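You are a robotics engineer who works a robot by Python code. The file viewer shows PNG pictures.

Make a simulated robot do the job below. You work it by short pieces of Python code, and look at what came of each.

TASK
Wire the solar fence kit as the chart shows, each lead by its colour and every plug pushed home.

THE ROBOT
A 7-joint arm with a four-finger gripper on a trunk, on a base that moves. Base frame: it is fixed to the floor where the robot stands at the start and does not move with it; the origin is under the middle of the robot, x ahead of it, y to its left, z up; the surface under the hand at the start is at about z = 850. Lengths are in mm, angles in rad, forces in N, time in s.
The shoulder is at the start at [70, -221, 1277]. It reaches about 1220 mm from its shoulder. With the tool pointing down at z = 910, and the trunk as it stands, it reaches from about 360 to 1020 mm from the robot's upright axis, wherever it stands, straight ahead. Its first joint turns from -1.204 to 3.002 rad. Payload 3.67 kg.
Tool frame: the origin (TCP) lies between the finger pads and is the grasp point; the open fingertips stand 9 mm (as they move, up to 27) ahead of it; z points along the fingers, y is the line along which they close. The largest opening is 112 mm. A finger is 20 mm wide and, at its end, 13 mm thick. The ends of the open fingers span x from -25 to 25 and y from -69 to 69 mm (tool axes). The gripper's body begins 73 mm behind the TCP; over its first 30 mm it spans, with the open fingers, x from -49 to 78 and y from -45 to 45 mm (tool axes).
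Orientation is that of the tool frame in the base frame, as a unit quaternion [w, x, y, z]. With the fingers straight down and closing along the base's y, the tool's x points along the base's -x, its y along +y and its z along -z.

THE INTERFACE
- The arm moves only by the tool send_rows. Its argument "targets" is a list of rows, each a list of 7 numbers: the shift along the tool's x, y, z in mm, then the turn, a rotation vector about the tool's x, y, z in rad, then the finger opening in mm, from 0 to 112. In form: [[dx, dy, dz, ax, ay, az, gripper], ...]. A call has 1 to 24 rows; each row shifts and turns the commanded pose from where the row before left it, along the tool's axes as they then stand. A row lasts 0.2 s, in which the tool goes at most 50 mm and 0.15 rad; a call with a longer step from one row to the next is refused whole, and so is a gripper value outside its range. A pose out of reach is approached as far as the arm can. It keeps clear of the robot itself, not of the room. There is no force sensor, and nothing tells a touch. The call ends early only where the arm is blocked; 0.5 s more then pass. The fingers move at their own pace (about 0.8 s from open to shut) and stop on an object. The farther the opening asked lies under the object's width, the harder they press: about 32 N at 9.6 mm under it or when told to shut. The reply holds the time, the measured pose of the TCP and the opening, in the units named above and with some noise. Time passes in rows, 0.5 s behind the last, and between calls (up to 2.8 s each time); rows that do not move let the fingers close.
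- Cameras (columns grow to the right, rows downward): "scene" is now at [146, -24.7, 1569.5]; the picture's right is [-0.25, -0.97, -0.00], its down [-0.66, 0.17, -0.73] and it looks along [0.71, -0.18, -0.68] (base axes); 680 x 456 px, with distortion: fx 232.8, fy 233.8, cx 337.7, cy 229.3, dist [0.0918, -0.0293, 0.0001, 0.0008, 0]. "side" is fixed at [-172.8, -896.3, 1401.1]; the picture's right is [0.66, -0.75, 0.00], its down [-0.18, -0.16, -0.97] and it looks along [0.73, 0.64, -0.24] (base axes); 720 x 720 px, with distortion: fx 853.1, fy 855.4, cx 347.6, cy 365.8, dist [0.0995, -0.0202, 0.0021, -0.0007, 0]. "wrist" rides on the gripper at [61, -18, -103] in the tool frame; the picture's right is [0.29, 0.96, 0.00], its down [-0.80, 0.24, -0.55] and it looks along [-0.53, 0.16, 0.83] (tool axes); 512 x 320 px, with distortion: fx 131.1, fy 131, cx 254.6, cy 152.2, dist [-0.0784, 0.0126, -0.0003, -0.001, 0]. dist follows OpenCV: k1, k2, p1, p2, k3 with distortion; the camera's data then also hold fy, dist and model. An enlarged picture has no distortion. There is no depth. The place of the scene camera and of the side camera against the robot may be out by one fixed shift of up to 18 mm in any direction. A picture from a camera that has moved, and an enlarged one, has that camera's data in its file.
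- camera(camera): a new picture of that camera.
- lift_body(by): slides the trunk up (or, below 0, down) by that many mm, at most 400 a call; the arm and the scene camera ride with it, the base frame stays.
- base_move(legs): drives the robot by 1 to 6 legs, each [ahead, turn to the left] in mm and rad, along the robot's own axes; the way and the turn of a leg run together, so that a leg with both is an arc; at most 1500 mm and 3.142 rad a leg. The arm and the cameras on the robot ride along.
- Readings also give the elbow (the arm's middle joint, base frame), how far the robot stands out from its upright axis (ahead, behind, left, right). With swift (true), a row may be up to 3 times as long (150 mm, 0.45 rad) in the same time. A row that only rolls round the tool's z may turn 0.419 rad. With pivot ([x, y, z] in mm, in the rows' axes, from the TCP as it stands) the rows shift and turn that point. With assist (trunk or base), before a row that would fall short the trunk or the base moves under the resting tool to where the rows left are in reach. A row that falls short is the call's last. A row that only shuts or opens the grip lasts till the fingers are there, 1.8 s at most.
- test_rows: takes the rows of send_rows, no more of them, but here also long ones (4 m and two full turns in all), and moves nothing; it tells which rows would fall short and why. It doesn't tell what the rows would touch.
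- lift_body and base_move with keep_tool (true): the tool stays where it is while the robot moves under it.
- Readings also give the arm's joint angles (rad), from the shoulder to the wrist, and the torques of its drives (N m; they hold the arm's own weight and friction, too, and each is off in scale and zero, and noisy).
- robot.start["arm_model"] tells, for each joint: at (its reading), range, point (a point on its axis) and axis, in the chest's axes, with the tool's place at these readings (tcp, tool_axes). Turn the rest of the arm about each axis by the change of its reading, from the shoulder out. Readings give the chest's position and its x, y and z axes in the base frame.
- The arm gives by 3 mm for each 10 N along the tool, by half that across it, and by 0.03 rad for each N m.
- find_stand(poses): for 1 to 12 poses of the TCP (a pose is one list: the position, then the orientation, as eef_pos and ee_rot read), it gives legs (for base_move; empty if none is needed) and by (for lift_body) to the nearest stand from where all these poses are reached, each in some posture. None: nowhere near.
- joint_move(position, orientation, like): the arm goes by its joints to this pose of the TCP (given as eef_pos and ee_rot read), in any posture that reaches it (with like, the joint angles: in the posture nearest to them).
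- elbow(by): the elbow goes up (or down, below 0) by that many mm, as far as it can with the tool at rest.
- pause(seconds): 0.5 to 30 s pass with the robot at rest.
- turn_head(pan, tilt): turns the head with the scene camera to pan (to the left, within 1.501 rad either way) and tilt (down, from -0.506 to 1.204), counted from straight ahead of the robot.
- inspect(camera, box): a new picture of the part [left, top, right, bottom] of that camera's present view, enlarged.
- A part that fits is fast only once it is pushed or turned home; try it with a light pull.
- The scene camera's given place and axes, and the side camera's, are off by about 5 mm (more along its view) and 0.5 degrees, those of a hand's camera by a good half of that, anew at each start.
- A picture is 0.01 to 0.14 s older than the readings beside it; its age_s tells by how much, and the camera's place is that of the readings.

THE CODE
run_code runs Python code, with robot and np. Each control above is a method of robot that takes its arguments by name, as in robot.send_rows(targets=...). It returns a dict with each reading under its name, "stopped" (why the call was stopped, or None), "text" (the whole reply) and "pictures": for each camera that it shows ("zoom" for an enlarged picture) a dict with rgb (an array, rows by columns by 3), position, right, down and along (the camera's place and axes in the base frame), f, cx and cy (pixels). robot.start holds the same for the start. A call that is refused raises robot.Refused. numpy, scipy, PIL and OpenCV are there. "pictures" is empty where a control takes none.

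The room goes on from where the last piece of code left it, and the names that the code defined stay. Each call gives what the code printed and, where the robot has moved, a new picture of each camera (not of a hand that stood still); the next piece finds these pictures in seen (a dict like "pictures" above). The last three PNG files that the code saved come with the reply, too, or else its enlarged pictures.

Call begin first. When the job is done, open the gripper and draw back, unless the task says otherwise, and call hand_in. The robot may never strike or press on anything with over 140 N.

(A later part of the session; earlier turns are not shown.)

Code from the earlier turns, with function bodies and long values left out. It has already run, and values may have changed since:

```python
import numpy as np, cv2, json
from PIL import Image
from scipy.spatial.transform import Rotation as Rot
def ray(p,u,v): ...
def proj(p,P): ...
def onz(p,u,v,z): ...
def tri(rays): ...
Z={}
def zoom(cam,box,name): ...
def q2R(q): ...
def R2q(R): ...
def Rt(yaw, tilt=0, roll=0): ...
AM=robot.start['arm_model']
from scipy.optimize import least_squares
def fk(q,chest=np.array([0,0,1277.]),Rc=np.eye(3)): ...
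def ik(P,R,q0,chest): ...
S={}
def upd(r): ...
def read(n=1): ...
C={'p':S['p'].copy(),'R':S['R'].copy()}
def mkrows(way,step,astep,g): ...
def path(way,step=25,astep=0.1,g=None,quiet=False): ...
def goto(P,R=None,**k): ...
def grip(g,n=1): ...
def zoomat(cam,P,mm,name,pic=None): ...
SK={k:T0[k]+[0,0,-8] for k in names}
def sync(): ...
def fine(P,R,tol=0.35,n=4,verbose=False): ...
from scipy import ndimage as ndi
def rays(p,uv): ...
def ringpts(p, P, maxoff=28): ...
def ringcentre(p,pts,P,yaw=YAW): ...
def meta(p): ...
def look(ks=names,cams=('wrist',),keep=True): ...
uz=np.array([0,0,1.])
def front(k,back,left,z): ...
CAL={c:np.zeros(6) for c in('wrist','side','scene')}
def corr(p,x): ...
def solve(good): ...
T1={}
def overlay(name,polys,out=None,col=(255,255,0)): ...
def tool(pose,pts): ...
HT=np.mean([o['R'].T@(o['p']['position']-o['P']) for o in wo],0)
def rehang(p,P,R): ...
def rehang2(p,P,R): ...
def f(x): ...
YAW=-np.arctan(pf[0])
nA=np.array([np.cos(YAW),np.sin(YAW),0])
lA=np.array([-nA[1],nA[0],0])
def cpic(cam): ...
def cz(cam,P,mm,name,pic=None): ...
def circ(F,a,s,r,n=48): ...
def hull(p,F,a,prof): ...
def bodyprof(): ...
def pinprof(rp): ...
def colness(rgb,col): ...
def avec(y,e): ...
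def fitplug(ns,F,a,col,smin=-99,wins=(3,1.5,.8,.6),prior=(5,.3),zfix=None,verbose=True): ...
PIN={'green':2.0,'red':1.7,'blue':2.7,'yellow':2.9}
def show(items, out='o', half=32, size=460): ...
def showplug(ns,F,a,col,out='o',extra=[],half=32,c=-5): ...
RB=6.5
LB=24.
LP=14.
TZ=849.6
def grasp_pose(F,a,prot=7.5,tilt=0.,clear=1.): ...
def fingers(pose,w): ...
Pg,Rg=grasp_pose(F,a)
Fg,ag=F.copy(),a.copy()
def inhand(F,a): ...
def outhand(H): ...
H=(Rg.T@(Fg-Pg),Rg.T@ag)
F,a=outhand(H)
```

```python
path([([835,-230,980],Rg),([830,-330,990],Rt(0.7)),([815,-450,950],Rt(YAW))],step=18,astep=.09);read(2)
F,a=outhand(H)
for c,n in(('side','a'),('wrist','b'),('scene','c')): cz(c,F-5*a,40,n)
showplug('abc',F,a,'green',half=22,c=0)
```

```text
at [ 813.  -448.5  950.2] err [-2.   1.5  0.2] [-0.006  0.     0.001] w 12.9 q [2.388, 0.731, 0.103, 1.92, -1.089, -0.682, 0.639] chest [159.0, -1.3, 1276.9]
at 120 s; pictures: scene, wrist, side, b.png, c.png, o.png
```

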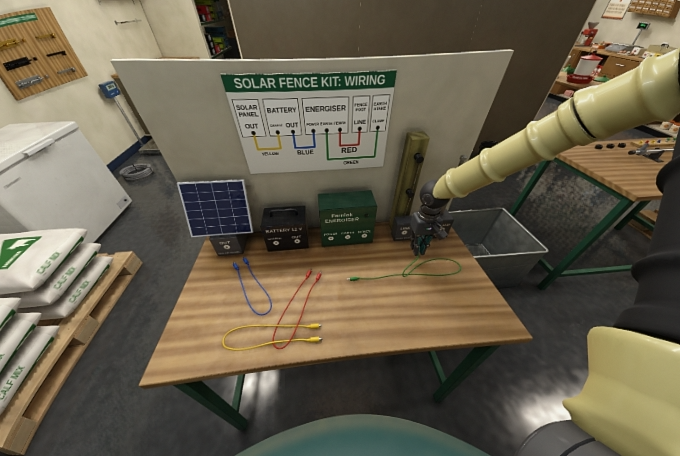

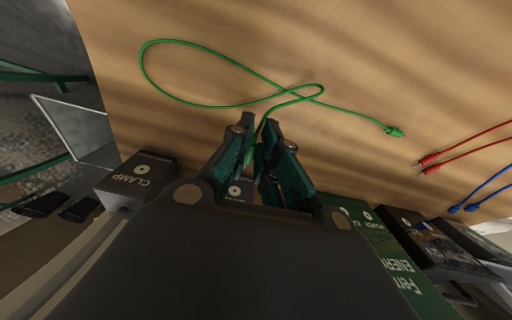

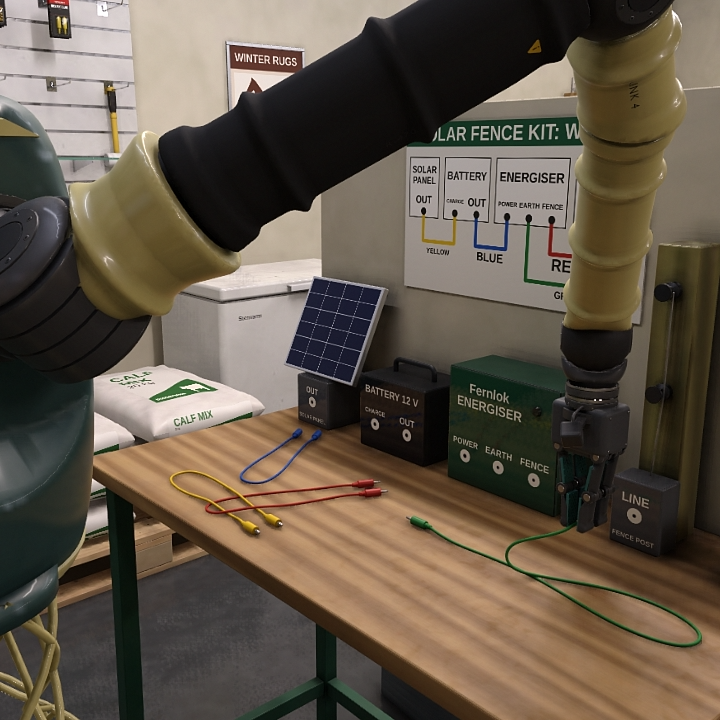

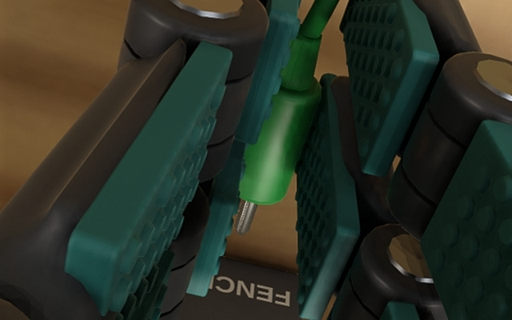

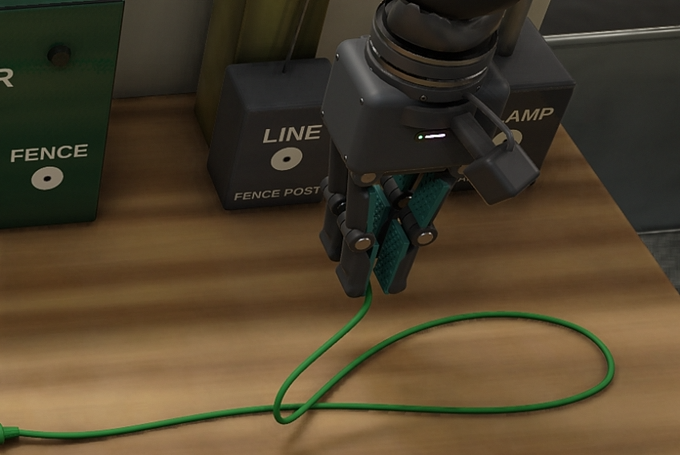

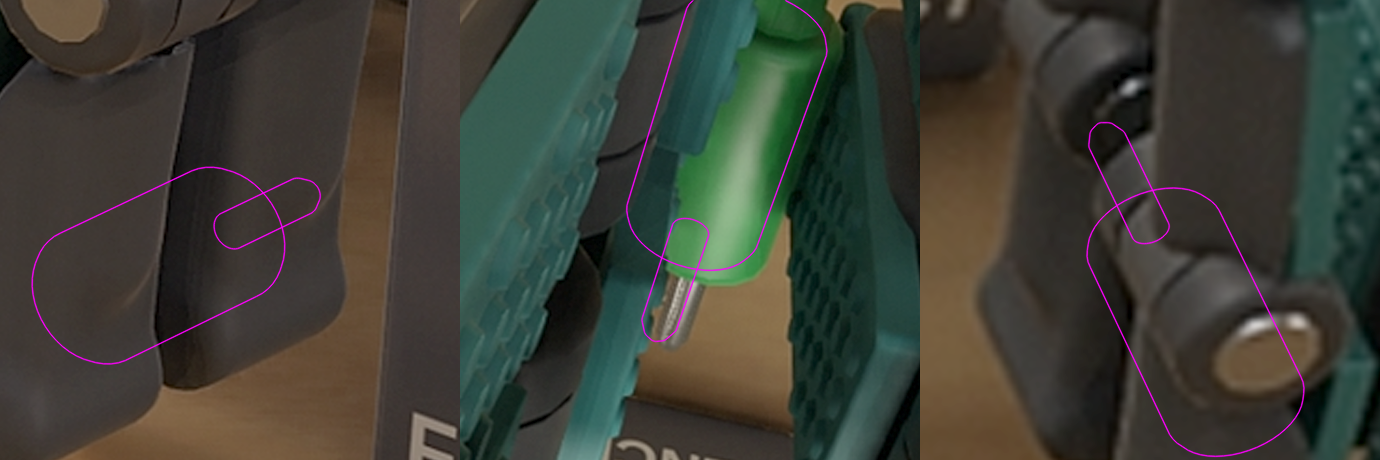

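```python
def cpic(cam):
    p=robot.camera(camera=cam)['pictures'][cam]
    if cam=='wrist':
        S['camalt']=S['R'].T@(p['position']-S['p'])-HT;p=rehang(p,S['p'],S['R'])
    return corr(p,CAL[cam])
goto([815,-450,950],Rt(-1.0),step=18,astep=.09);read(2)
F,a=outhand(H)
for c,n in(('side','a'),('wrist','b')): cz(c,F-5*a,40,n)
print(S['camalt'])
F1,a1=fitplug('ab',F,a,'green',prior=(2,.02))
pose=(S['p'],S['R'])
show([(n,F1-5*a1,[hull(Z[n],F1,a1,bodyprof()),hull(Z[n],F1,a1,pinprof(1.8))]+[proj(Z[n],q) for q in fingers(pose,13)]) for n in 'ab'],'o',half=25,size=680)
print(H,inhand(F1,a1))
```

```text
at [ 813.  -450.2  949.8] err [-2.  -0.2 -0.2] [-0.002  0.005  0.006] w 12.9 q [2.395, 0.588, -0.019, 1.916, -0.857, -0.555, 1.333] chest [159.1, -1.4, 1277.2]
[ 2.04  -0.573 -0.879]
fit F [ 829.67 -475.85  928.96] yaw,el [-0.996  0.004] grow 0.04 n {'a': 19, 'b': 59} med 0.07
(array([-32.5  ,   0.   ,  21.876]), array([-1.   , -0.   , -0.002])) (array([-30.707,   0.052,  20.653]), array([-1.   ,  0.   , -0.007]))
at 123 s; pictures: scene, wrist, side, a.png, b.png, o.png
```

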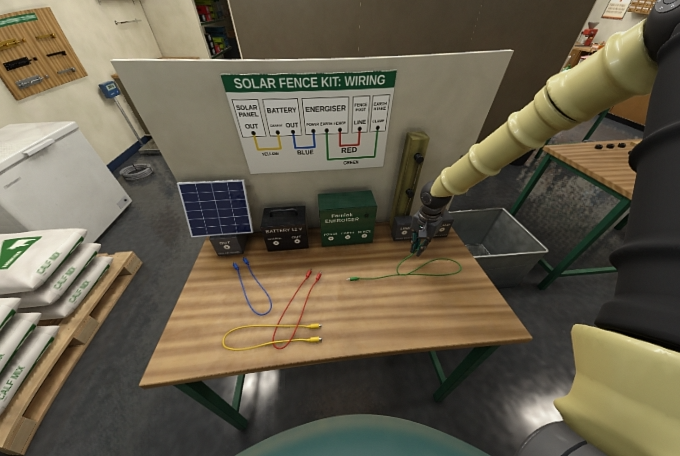

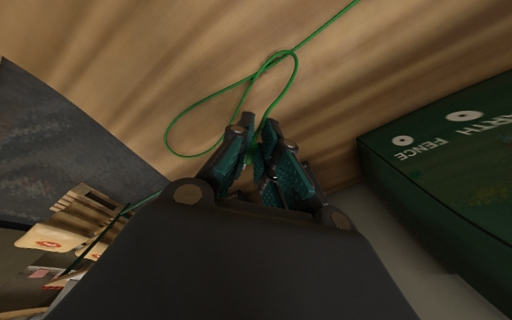

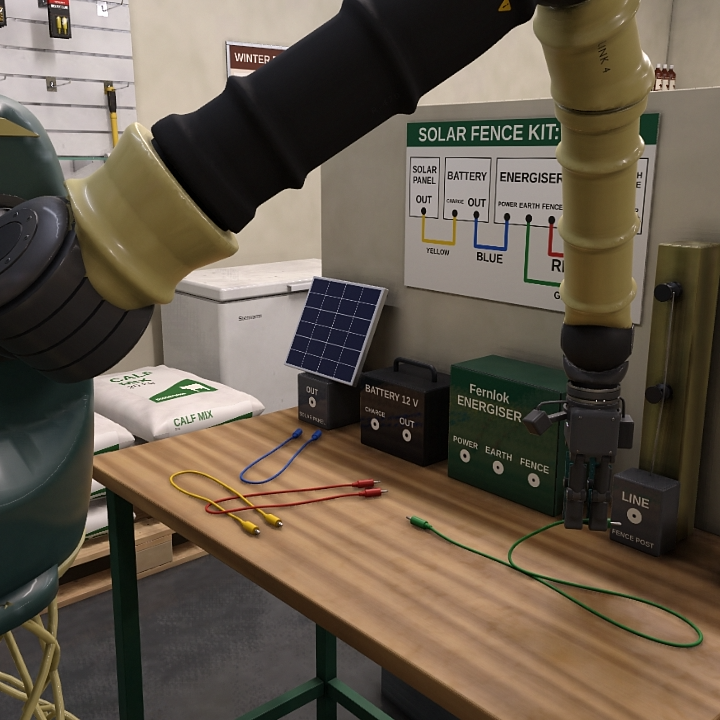

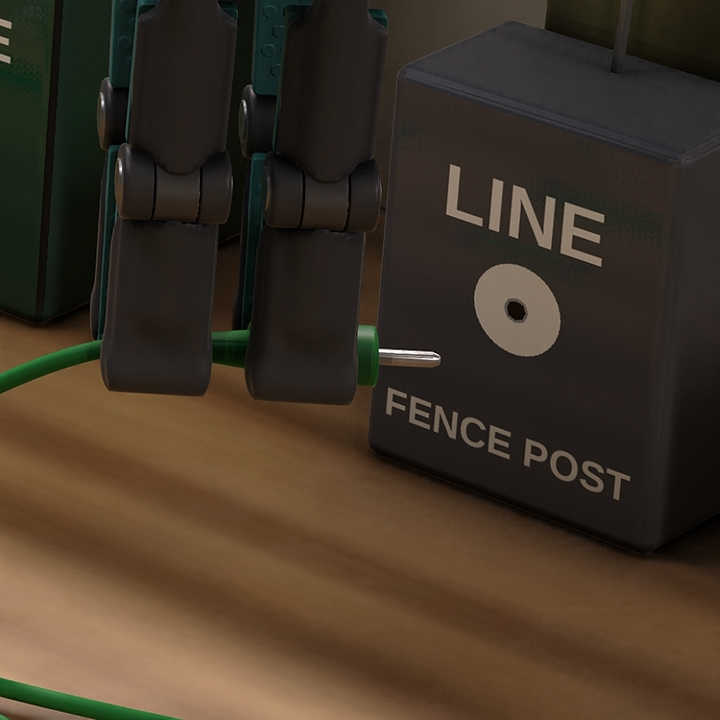

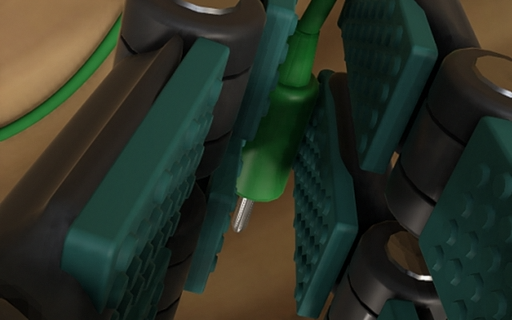

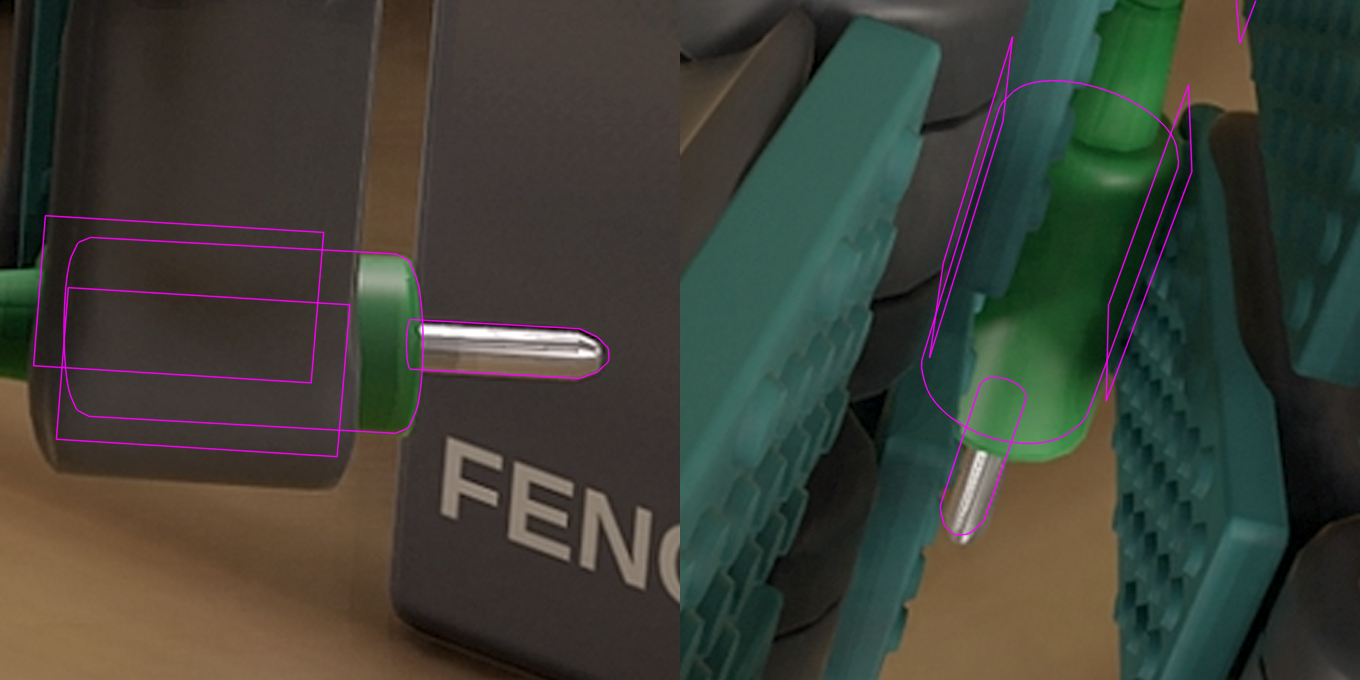

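```python
def colness(rgb,col):
    x=rgb.astype(float);R,Gc,B=x[...,0],x[...,1],x[...,2];s=x.sum(2)+15
    return {'green':np.clip((Gc-np.maximum(R,B))/s,0,.2),'red':np.clip((R-1.6*Gc)/s,0,.25),'blue':np.clip((B-np.maximum(R,Gc))/s,0,.2),'yellow':np.clip((Gc-2.0*B)/s,0,.25)}[col]
def fit_inhand(n,H,col,zsig=.01,asig=.01):
    # plug in the tool frame from the wrist picture, height in the hand kept
    F,a=outhand(H);F1,a1=fitplug([n],F,a,col,prior=(1.5,asig),wins=(2,1.2,.7,.5))
    o=Z[n]['position'];d=F1-o;zt=S['R'][:,2];F2=o+d*((F-o)@zt)/(d@zt)
    return inhand(F2,a1)
H=(np.array([-32,0.3,21.]),np.array([-1,0,-0.004]))
H=fit_inhand('b',H,'green');print(H)
def ringmodel(Cn,r=11.03,n=90): 
    t=np.linspace(0,2*np.pi,n,endpoint=False);return Cn+r*(np.outer(np.cos(t),lA)+np.outer(np.sin(t),uz))
def fitring(n,C0,sig=.7,wins=(3.,1.5,.7,.5)):
    p=Z[n];im=p['rgb'].astype(float);g=ndi.gaussian_filter(im.min(2),.7);Cn=C0.copy();sc=p['f']/((Cn-p['position'])@p['along'])
    for win in wins:
        Q=ringmodel(Cn);uv=proj(p,Q);tg=np.roll(uv,-1,0)-np.roll(uv,1,0);nr=np.stack([tg[:,1],-tg[:,0]],1);nr/=np.linalg.norm(nr,axis=1)[:,None];nr*=np.sign(((uv-uv.mean(0))*nr).sum(1))[:,None]
        ins=proj(p,ringmodel(Cn,7.5));lev=np.percentile(ndi.map_coordinates(g,[ins[:,1],ins[:,0]],order=1),85);M=[]
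        for i in range(len(Q)):
            o=np.arange(-win*sc-2,win*sc+2,.25);xy=[uv[i,1]+o*nr[i,1],uv[i,0]+o*nr[i,0]];v=ndi.map_coordinates(g,xy,order=1,mode='nearest');d=v[:-12]-v[12:];k=np.argmax(d)
            if d[k]<0.35*lev or k in(0,len(d)-1) or not(.65*lev<v[k]<1.25*lev): continue
            den=d[k-1]-2*d[k]+d[k+1];dk=.5*(d[k-1]-d[k+1])/den if den<0 else 0
            M.append((i,uv[i]+nr[i]*(o[k+6]+.25*dk)))
        I=[m[0] for m in M];q=np.array([m[1] for m in M])
        if len(I)<6: print('ring not seen');return C0,0
        s=least_squares(lambda c:np.r_[((proj(p,ringmodel(c)[I])-q)*nr[I]).sum(1)/sc/.06,(c-C0)@nA/sig*2,(c-C0)/5],Cn,loss='cauchy');Cn=s.x
    return Cn,int((abs(s.fun[:len(I)])<2).sum())
def rel(d): return np.array([d@nA,d@lA,d[2]])
def aim(k,H,gap,roll=0,dl=0,dz=0,pitch=0):
    # tool pose that puts the pin tip gap mm before socket k
    th=np.arctan2(-H[1][2],-H[1][0]);R=Rt(YAW,-th+pitch,roll);a=R@H[1]
    R=Rot.from_euler('z',YAW-np.arctan2(a[1],a[0])).as_matrix()@R
    return SK[k]-gap*nA+dl*lA+dz*uz-R@(H[0]+LP*H[1]),R
def check(k,col,refit=True,side=False,half=22):
    global H
    F,a=outhand(H);cz('wrist',(F+LP*a+SK[k])/2,30,'b')
    if refit:
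        H1=fit_inhand('b',H,col);print('inhand change',H1[0]-H[0],H1[1]-H[1]);H=H1;F,a=outhand(H)
    Cn,n=fitring('b',SK[k]);tip=F+LP*a
    print('camalt(n,l,z)',rel(S['R']@S['camalt']),'ring-SK',rel(Cn-SK[k]),n,'\nTIP-RING (n,l,z)',rel(tip-Cn),'axis',rel(a))
    it=[('b',(tip+Cn)/2,[hull(Z['b'],F,a,bodyprof()),hull(Z['b'],F,a,pinprof(PIN[col])),proj(Z['b'],ringmodel(Cn)),proj(Z['b'],Cn)]),('b',(tip+Cn)/2,[])]
    if side: cz('side',SK[k],40,'a');it.append(('a',tip,[hull(Z['a'],F,a,pinprof(PIN[col]))]))
    show(it,'o',half=half,size=460);return rel(tip-Cn)
P,R=aim('clamp',H,70);path([(P+[0,0,15],R)],step=15,astep=.08);path([(P,R),aim('clamp',H,25)],step=8);read(1)
e=check('clamp','green',half=30)
```

```text
fit F [ 830.38 -476.71  929.66] yaw,el [-1.005  0.002] grow 0.03 n {'b': 37} med 0.13
(array([-32.616,   0.326,  21.   ]), array([-1.   , -0.009, -0.005]))
at [ 800.8 -604.9  936.7] err [0.557 1.276 1.251] [-0.004  0.003 -0.004] w 12.9 q [2.442, 0.942, 0.005, 1.749, -1.087, -0.791, 0.344] chest [159.1, -1.6, 1276.7]
at [ 843.8 -610.3  921.5] err [-1.005  2.135  1.051] [-0.004  0.005 -0.004] w 12.9 q [2.311, 0.916, 0.108, 1.628, -1.03, -0.806, 0.291] chest [159.5, -1.8, 1276.6]
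fit F [ 875.92 -614.1   900.69] yaw,el [-0.146 -0.003] grow -0.0 n {'b': 9} med 0.08
inhand change [-0.035  0.221 -0.   ] [ 0.    -0.003  0.001]
camalt(n,l,z) [-0.193 -1.524 -0.893] ring-SK [-0.002  0.771  1.396] 57 
TIP-RING (n,l,z) [-26.422   1.197  -0.076] axis [ 1.    -0.007 -0.003]
at 128 s; pictures: scene, wrist, side, b.png, o.png
```

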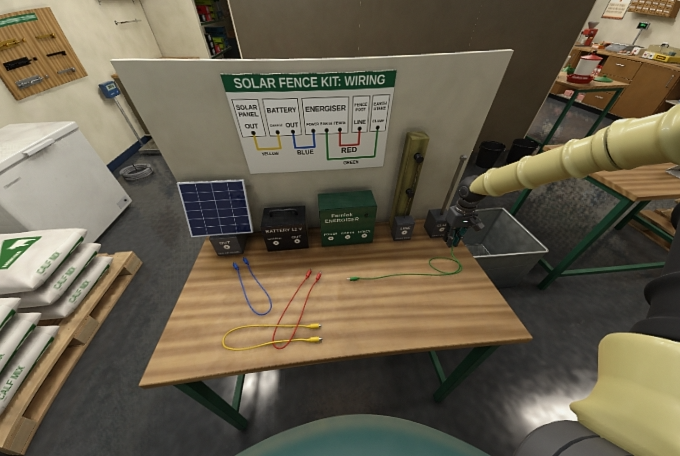

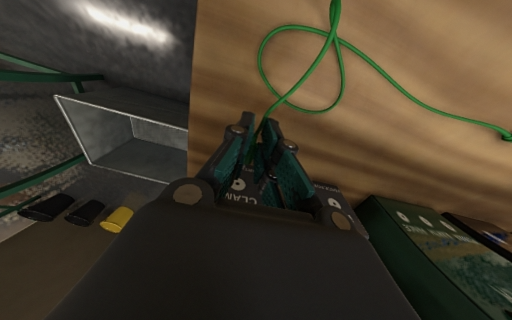

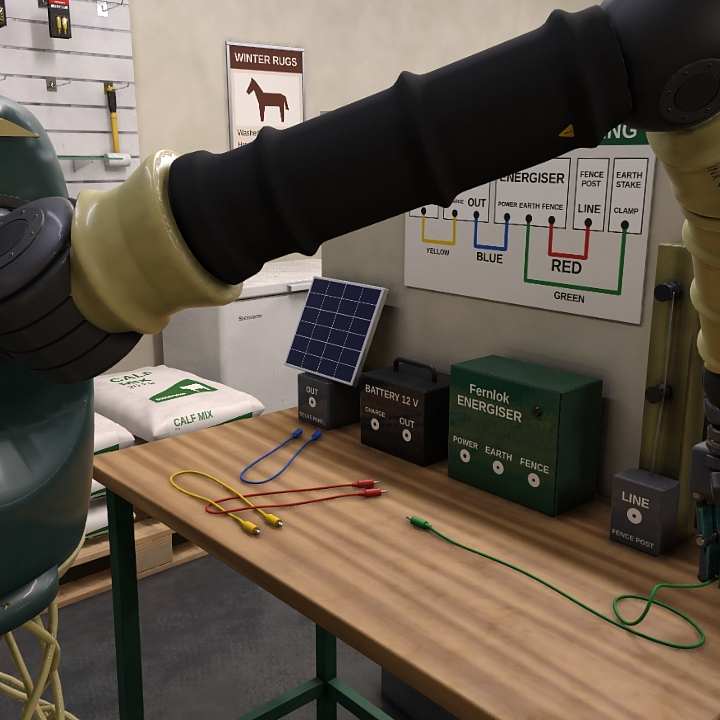

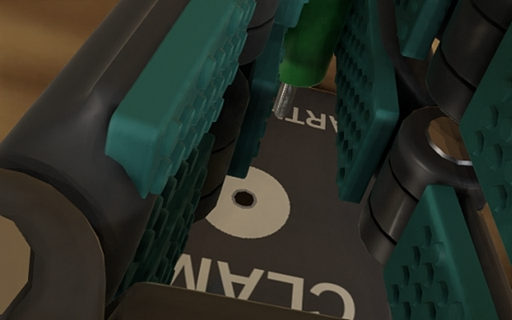

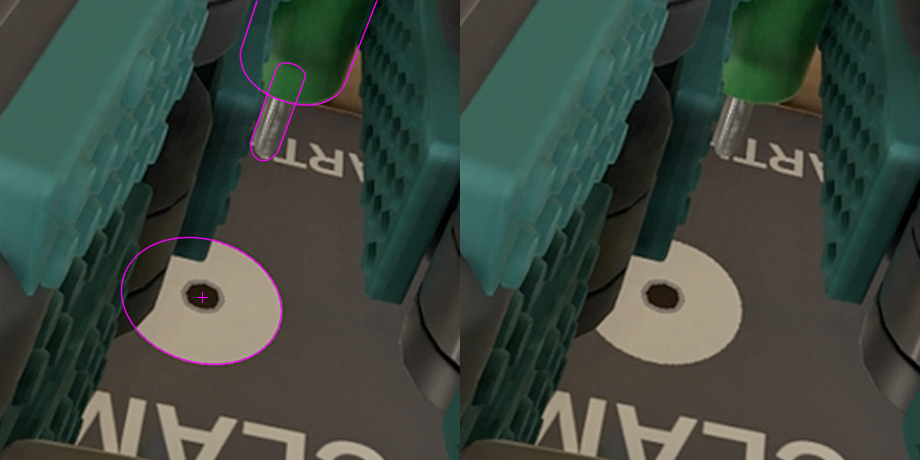

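```python
def nudge(n,l=0,z=0,step=4):
    p0=S['p'].copy();goto(C['p']+n*nA+l*lA+z*uz,None,step=step,quiet=True);read(1);print('moved',rel(S['p']-p0),'S-C',rel(S['p']-C['p']),'w',S['w'],'tq',S['r']['joint torques'])
nudge(14,-e[1],-e[2]);e=check('clamp','green',refit=False)
nudge(-4-e[0],-e[1],-e[2]);e=check('clamp','green',refit=False,half=16)
```

```text
moved [14.273 -4.559 -0.5  ] S-C [-1.133 -1.302  0.874] w 12.9 tq [39.06, -24.37, 12.36, -7.03, 0.11, -0.13, 0.03]
camalt(n,l,z) [-0.101  1.417  0.407] ring-SK [ 0.029 -1.428  0.798] 57 
TIP-RING (n,l,z) [-12.18   -1.163   0.022] axis [ 1.    -0.007 -0.003]
moved [ 7.333  3.151 -0.2  ] S-C [-1.98   0.685  0.696] w 12.9 tq [40.08, -22.66, 12.4, -6.44, 0.12, -0.14, 0.05]
camalt(n,l,z) [-0.754  0.316 -0.293] ring-SK [-0.02   0.137  0.468] 44 
TIP-RING (n,l,z) [-4.799  0.423  0.152] axis [ 1.    -0.007 -0.003]
at 131 s; pictures: scene, wrist, side, b.png, o.png
```

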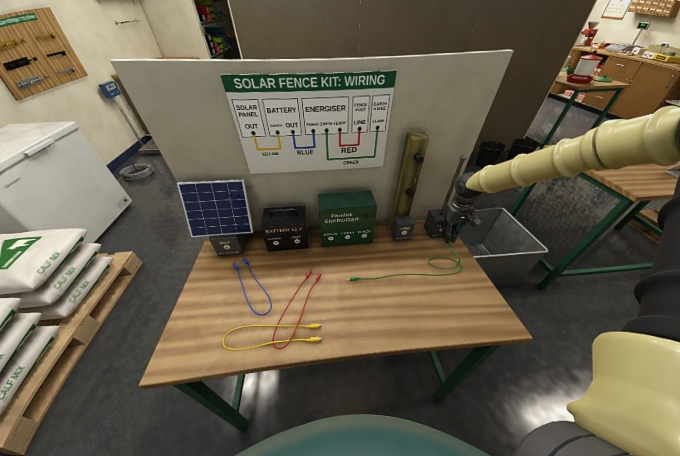

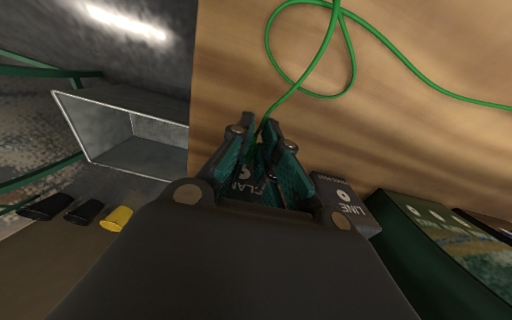

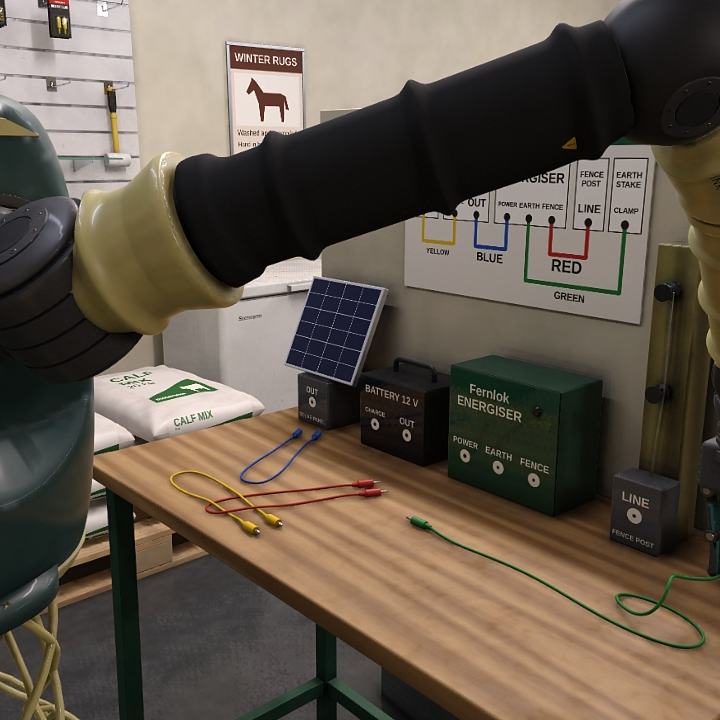

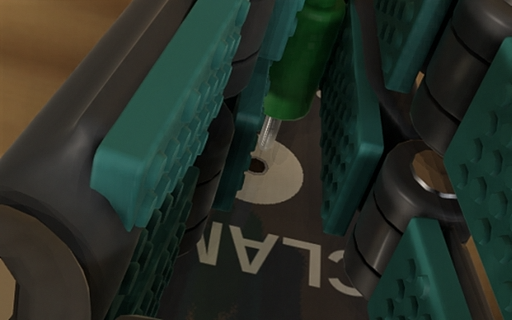

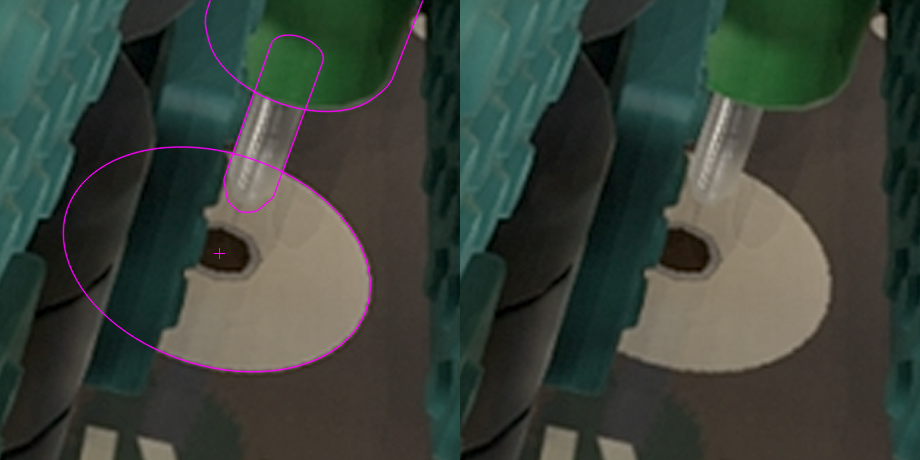

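```python
nudge(4,-.25,0,step=2);e=check('clamp','green',refit=False,half=16);Image.open('o.png').save('o1.png')
assert abs(e[1])<.8 and abs(e[2])<.8
nudge(6,-e[1]*.5,-e[2]*.5,step=1.5);e=check('clamp','green',refit=False,half=16)
```

```text
moved [ 4.071 -0.943  0.6  ] S-C [-1.909 -0.008  1.296] w 12.9 tq [40.23, -22.19, 13.49, -6.32, 0.04, -0.1, 0.12]
camalt(n,l,z) [ 1.749  0.465 -1.193] ring-SK [-0.721 -0.099  0.437] 45 
TIP-RING (n,l,z) [-0.026 -0.284  0.782] axis [ 1.    -0.007 -0.003]
moved [ 5.542 -0.635 -0.4  ] S-C [-2.367 -0.785  1.288] w 12.9 tq [41.27, -23.8, 13.97, -7.48, 0.17, 0.94, 0.06]
camalt(n,l,z) [1.211 0.782 1.084] ring-SK [-0.289 -0.91   0.318] 39 
TIP-RING (n,l,z) [ 5.043 -0.205  0.41 ] axis [ 1.    -0.009 -0.005]
at 134 s; pictures: scene, wrist, side, o1.png, b.png, o.png
```

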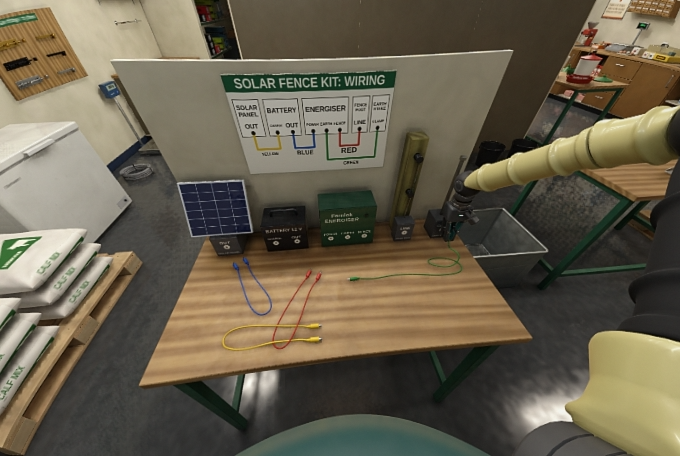

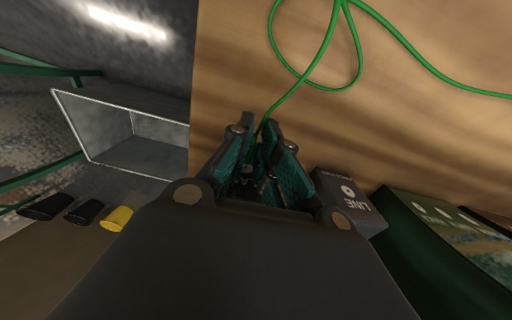

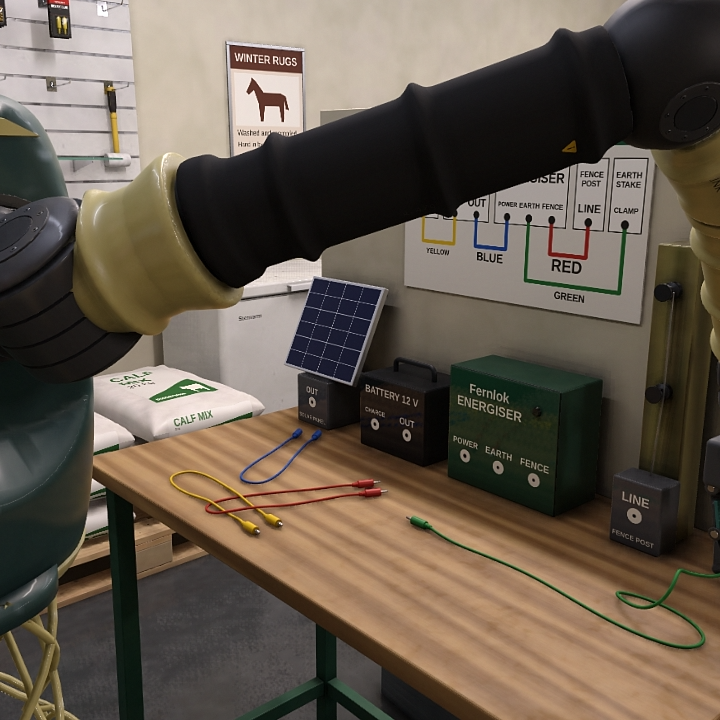

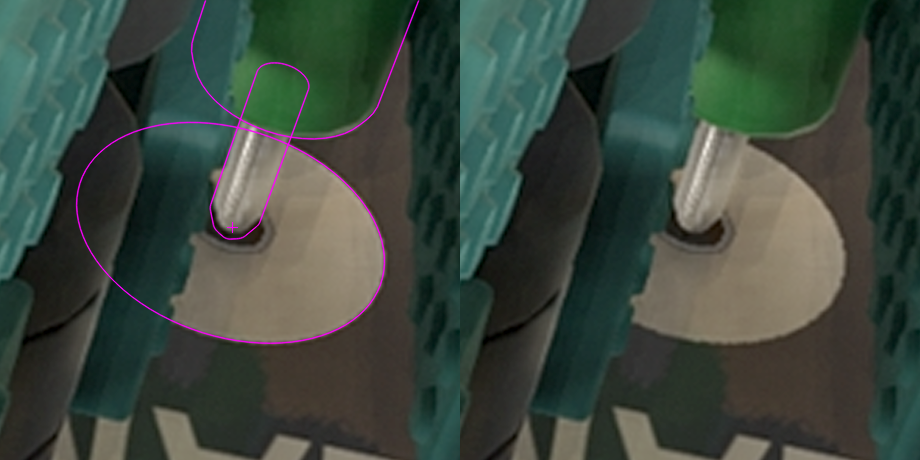

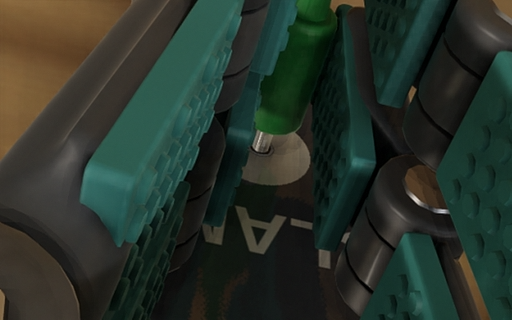

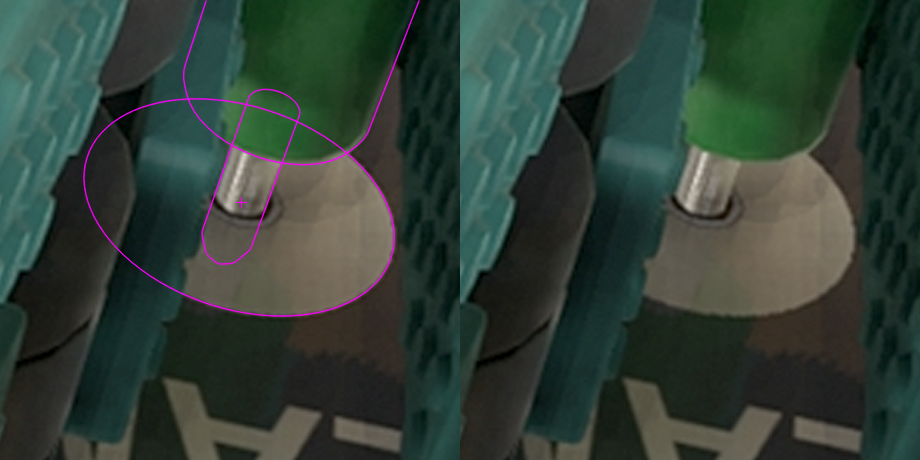

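```python
nudge(5,0,0,step=1.5);e=check('clamp','green',refit=False,half=16);Image.open('o.png').save('o1.png')
nudge(4,0,0,step=1.5);e=check('clamp','green',refit=False,half=16)
```

```text
moved [4.046 0.669 0.2  ] S-C [-3.32  -0.115  1.488] w 12.9 tq [41.53, -23.44, 14.75, -7.88, -0.02, 1.47, 0.03]
camalt(n,l,z) [0.147 0.268 0.161] ring-SK [-0.043 -0.27   0.486] 22 
TIP-RING (n,l,z) [ 8.798 -0.085  0.349] axis [ 1.    -0.007 -0.007]
moved [0.792 0.111 0.6  ] S-C [-6.528 -0.004  2.088] w 12.9 tq [44.23, -24.22, 14.95, -10.72, -0.44, 2.29, 0.09]
camalt(n,l,z) [ 0.984  0.45  -0.562] ring-SK [-0.038  0.209  0.201] 20 
TIP-RING (n,l,z) [ 9.54  -0.272  1.141] axis [ 1.    -0.003 -0.009]
at 136 s; pictures: scene, wrist, side, o1.png, b.png, o.png
```

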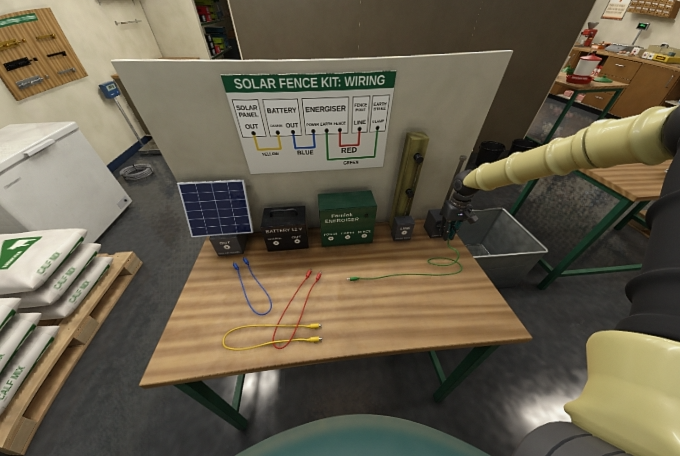

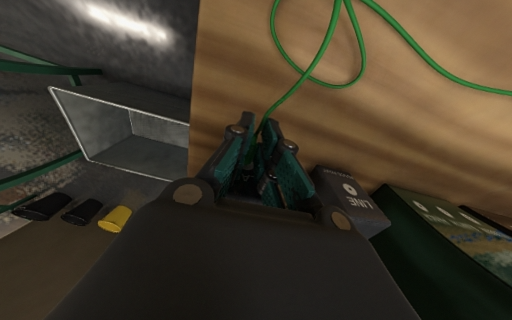

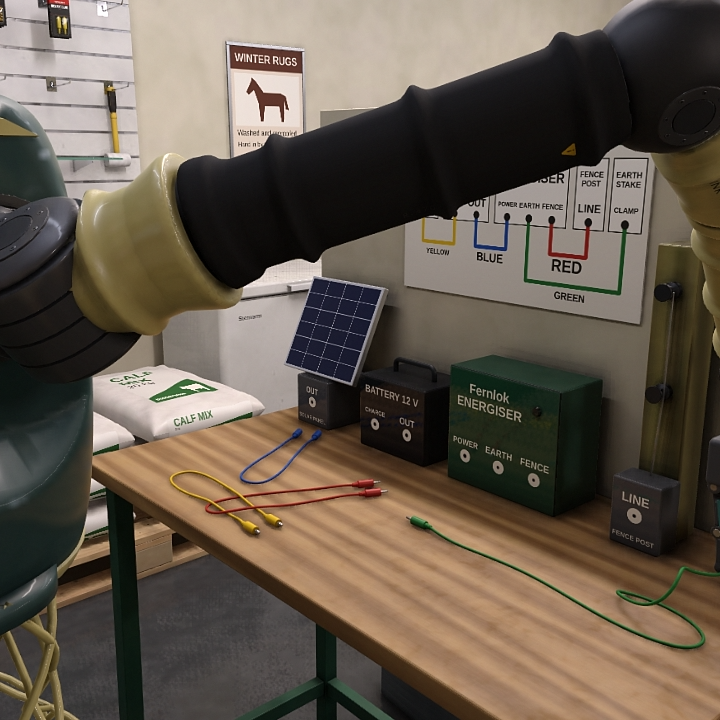

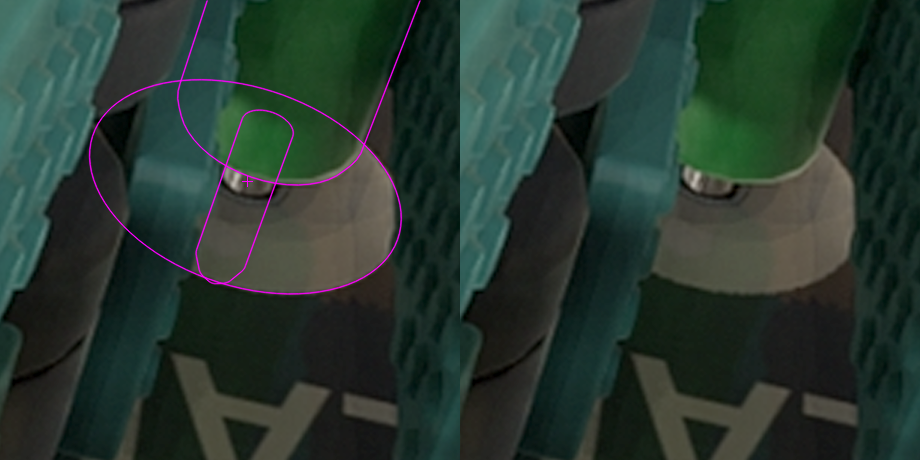

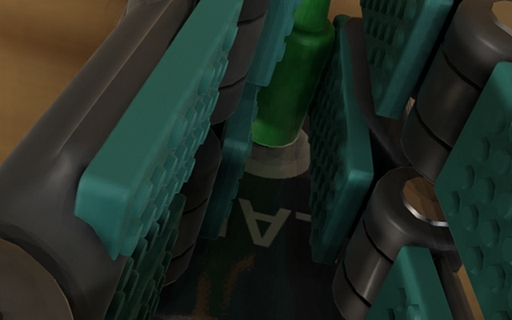

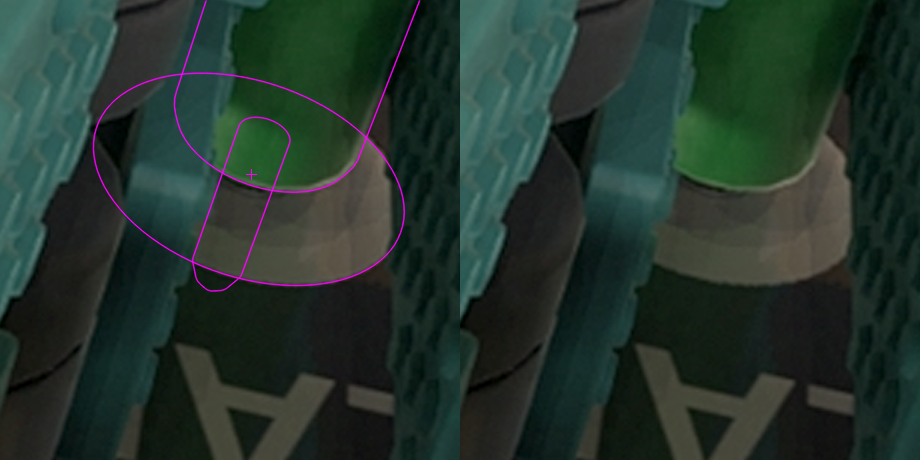

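```python
def jac(q,P):
    R=np.eye(3);J=[];chest=np.array(S['r']['chest position']);_,_,pts=fk(q,chest)
    for i in range(7):
        a=np.array(AM['axis'][i],float);a/=np.linalg.norm(a);aw=R@a;J.append(np.cross(aw,(P-pts[i])/1000));R=R@Rot.from_rotvec(a*(q[i]-AM['at'][i])).as_matrix()
    return np.array(J)
def tq(n=3):
    t=[]
    for i in range(n): read(1);t.append(S['r']['joint torques'])
    return np.mean(t,0)
def force(t,t0):
    J=jac(S['r']['joint angles'],outhand(H)[0]);w=1/np.array([1.,1,.7,.5,.12,.12,.08])
    f=np.linalg.lstsq(J*w[:,None],(t-t0)*w,rcond=None)[0];return rel(f),(t-t0-J@f)
t0=np.array([40.15,-22.4,12.9,-6.4,.08,-.12,.08]);t=tq();print(t,force(t,t0),jac(S['r']['joint angles'],outhand(H)[0])@nA)
cz('scene',SK['clamp']+[0,0,60],130,'c');zoom('wrist',[150,100,350,225],'b')
```

```text
[ 43.58  -25.203  16.233 -10.947  -0.37    2.533   0.103] (array([11.442, -0.141, -1.458]), array([ 0.165, -0.111, -0.442, -0.178,  0.076,  0.012,  0.029])) [ 0.373 -0.271  0.379 -0.407 -0.045  0.235 -0.001]
at 137 s; pictures: scene, wrist, side, c.png, b.png
```

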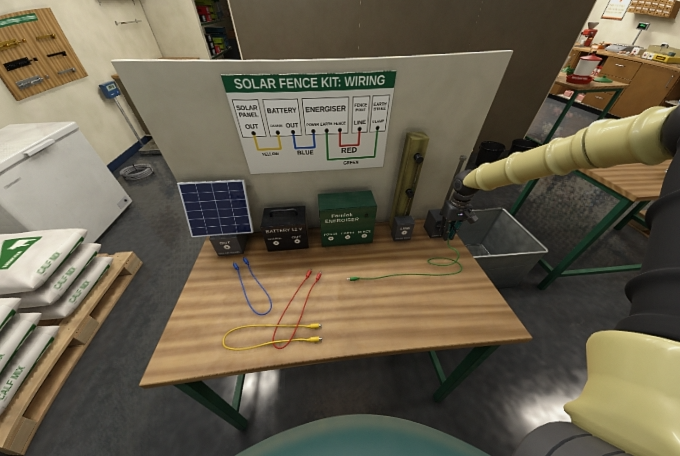

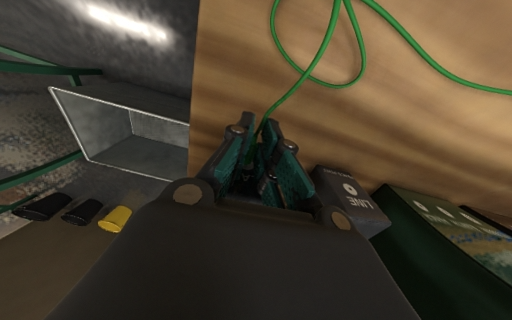

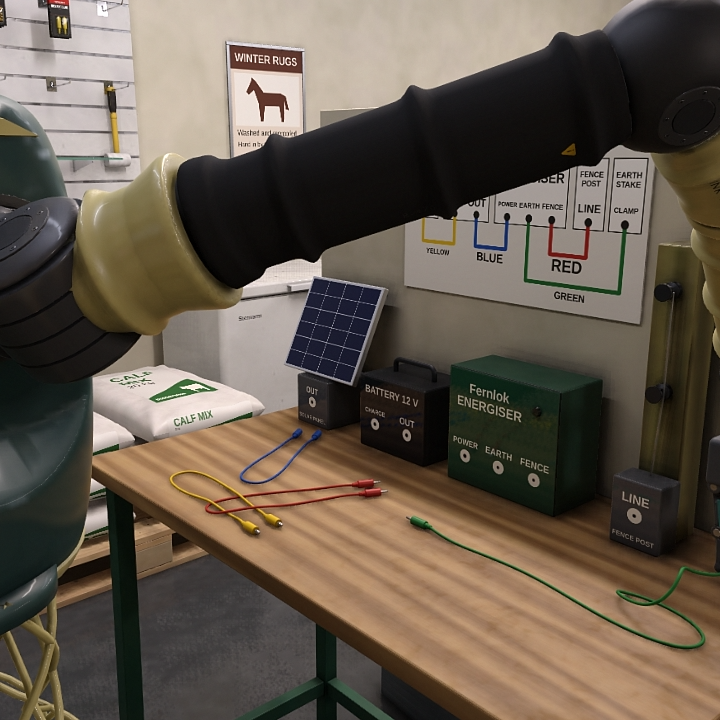

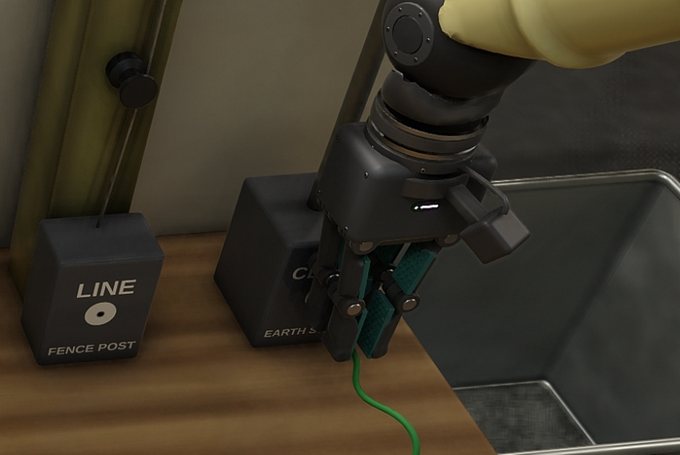

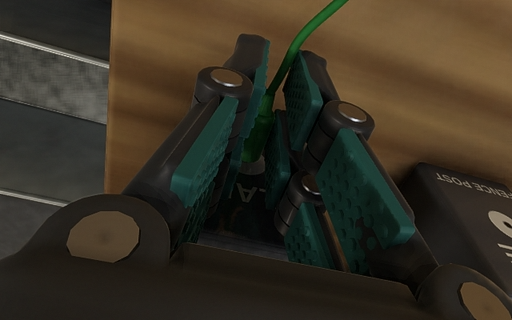

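```python
for i in range(4):
    nudge(2,0,-.15,step=1);t=tq(2);f=force(t,t0)[0];print('F',f);e=check('clamp','green',refit=False,half=16);Image.open('o.png').save('o%d.png'%i)
    if f[0]>28: break
Image.fromarray(np.hstack([np.array(Image.open('o%d.png'%j))[:,460:] for j in range(i+1)])).save('o.png')
```

```text
moved [ 5.203 -0.38  -0.8  ] S-C [-3.028 -0.342  1.438] w 12.9 tq [42.4, -23.42, 14.86, -9.78, -0.27, 1.76, 0.04]
F [ 8.479 -1.25  -1.516]
camalt(n,l,z) [-0.803  0.286 -0.339] ring-SK [-10.363  -3.18   14.974] 14 
TIP-RING (n,l,z) [ 25.408   2.783 -14.34 ] axis [ 1.    -0.003 -0.007]
moved [-0.04   1.004  0.   ] S-C [-5.068  0.662  1.588] w 12.9 tq [44.1, -24.54, 15.13, -11.37, -0.66, 2.57, 0.07]
F [11.677 -0.745 -1.831]
camalt(n,l,z) [-0.543  0.538 -0.762] ring-SK [-2.968 -2.43   4.943] 10 
TIP-RING (n,l,z) [17.93   3.033 -4.401] axis [ 1.    -0.003 -0.009]
moved [0.085 0.113 0.1  ] S-C [-6.983  0.775  1.838] w 12.9 tq [45.55, -27.16, 17.93, -12.67, -0.47, 4.02, 0.02]
F [17.213  1.193 -1.629]
camalt(n,l,z) [-1.708 -0.355 -1.305] ring-SK [-2.406 -2.457  4.253] 10 
TIP-RING (n,l,z) [17.455  3.094 -3.796] axis [ 1.    -0.007 -0.013]
moved [0. 0. 0.] S-C [-8.898  0.888  1.988] w 12.9 tq [45.38, -26.6, 18.68, -13.27, -0.58, 4.59, -0.03]
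F [20.122  0.788 -4.178]
camalt(n,l,z) [-1.916 -0.479 -1.452] ring-SK [-0.022  0.562  1.103] 7 
TIP-RING (n,l,z) [15.03   0.03  -0.733] axis [ 1.    -0.007 -0.015]
at 144 s; pictures: scene, wrist, side, b.png, o3.png, o.png
```

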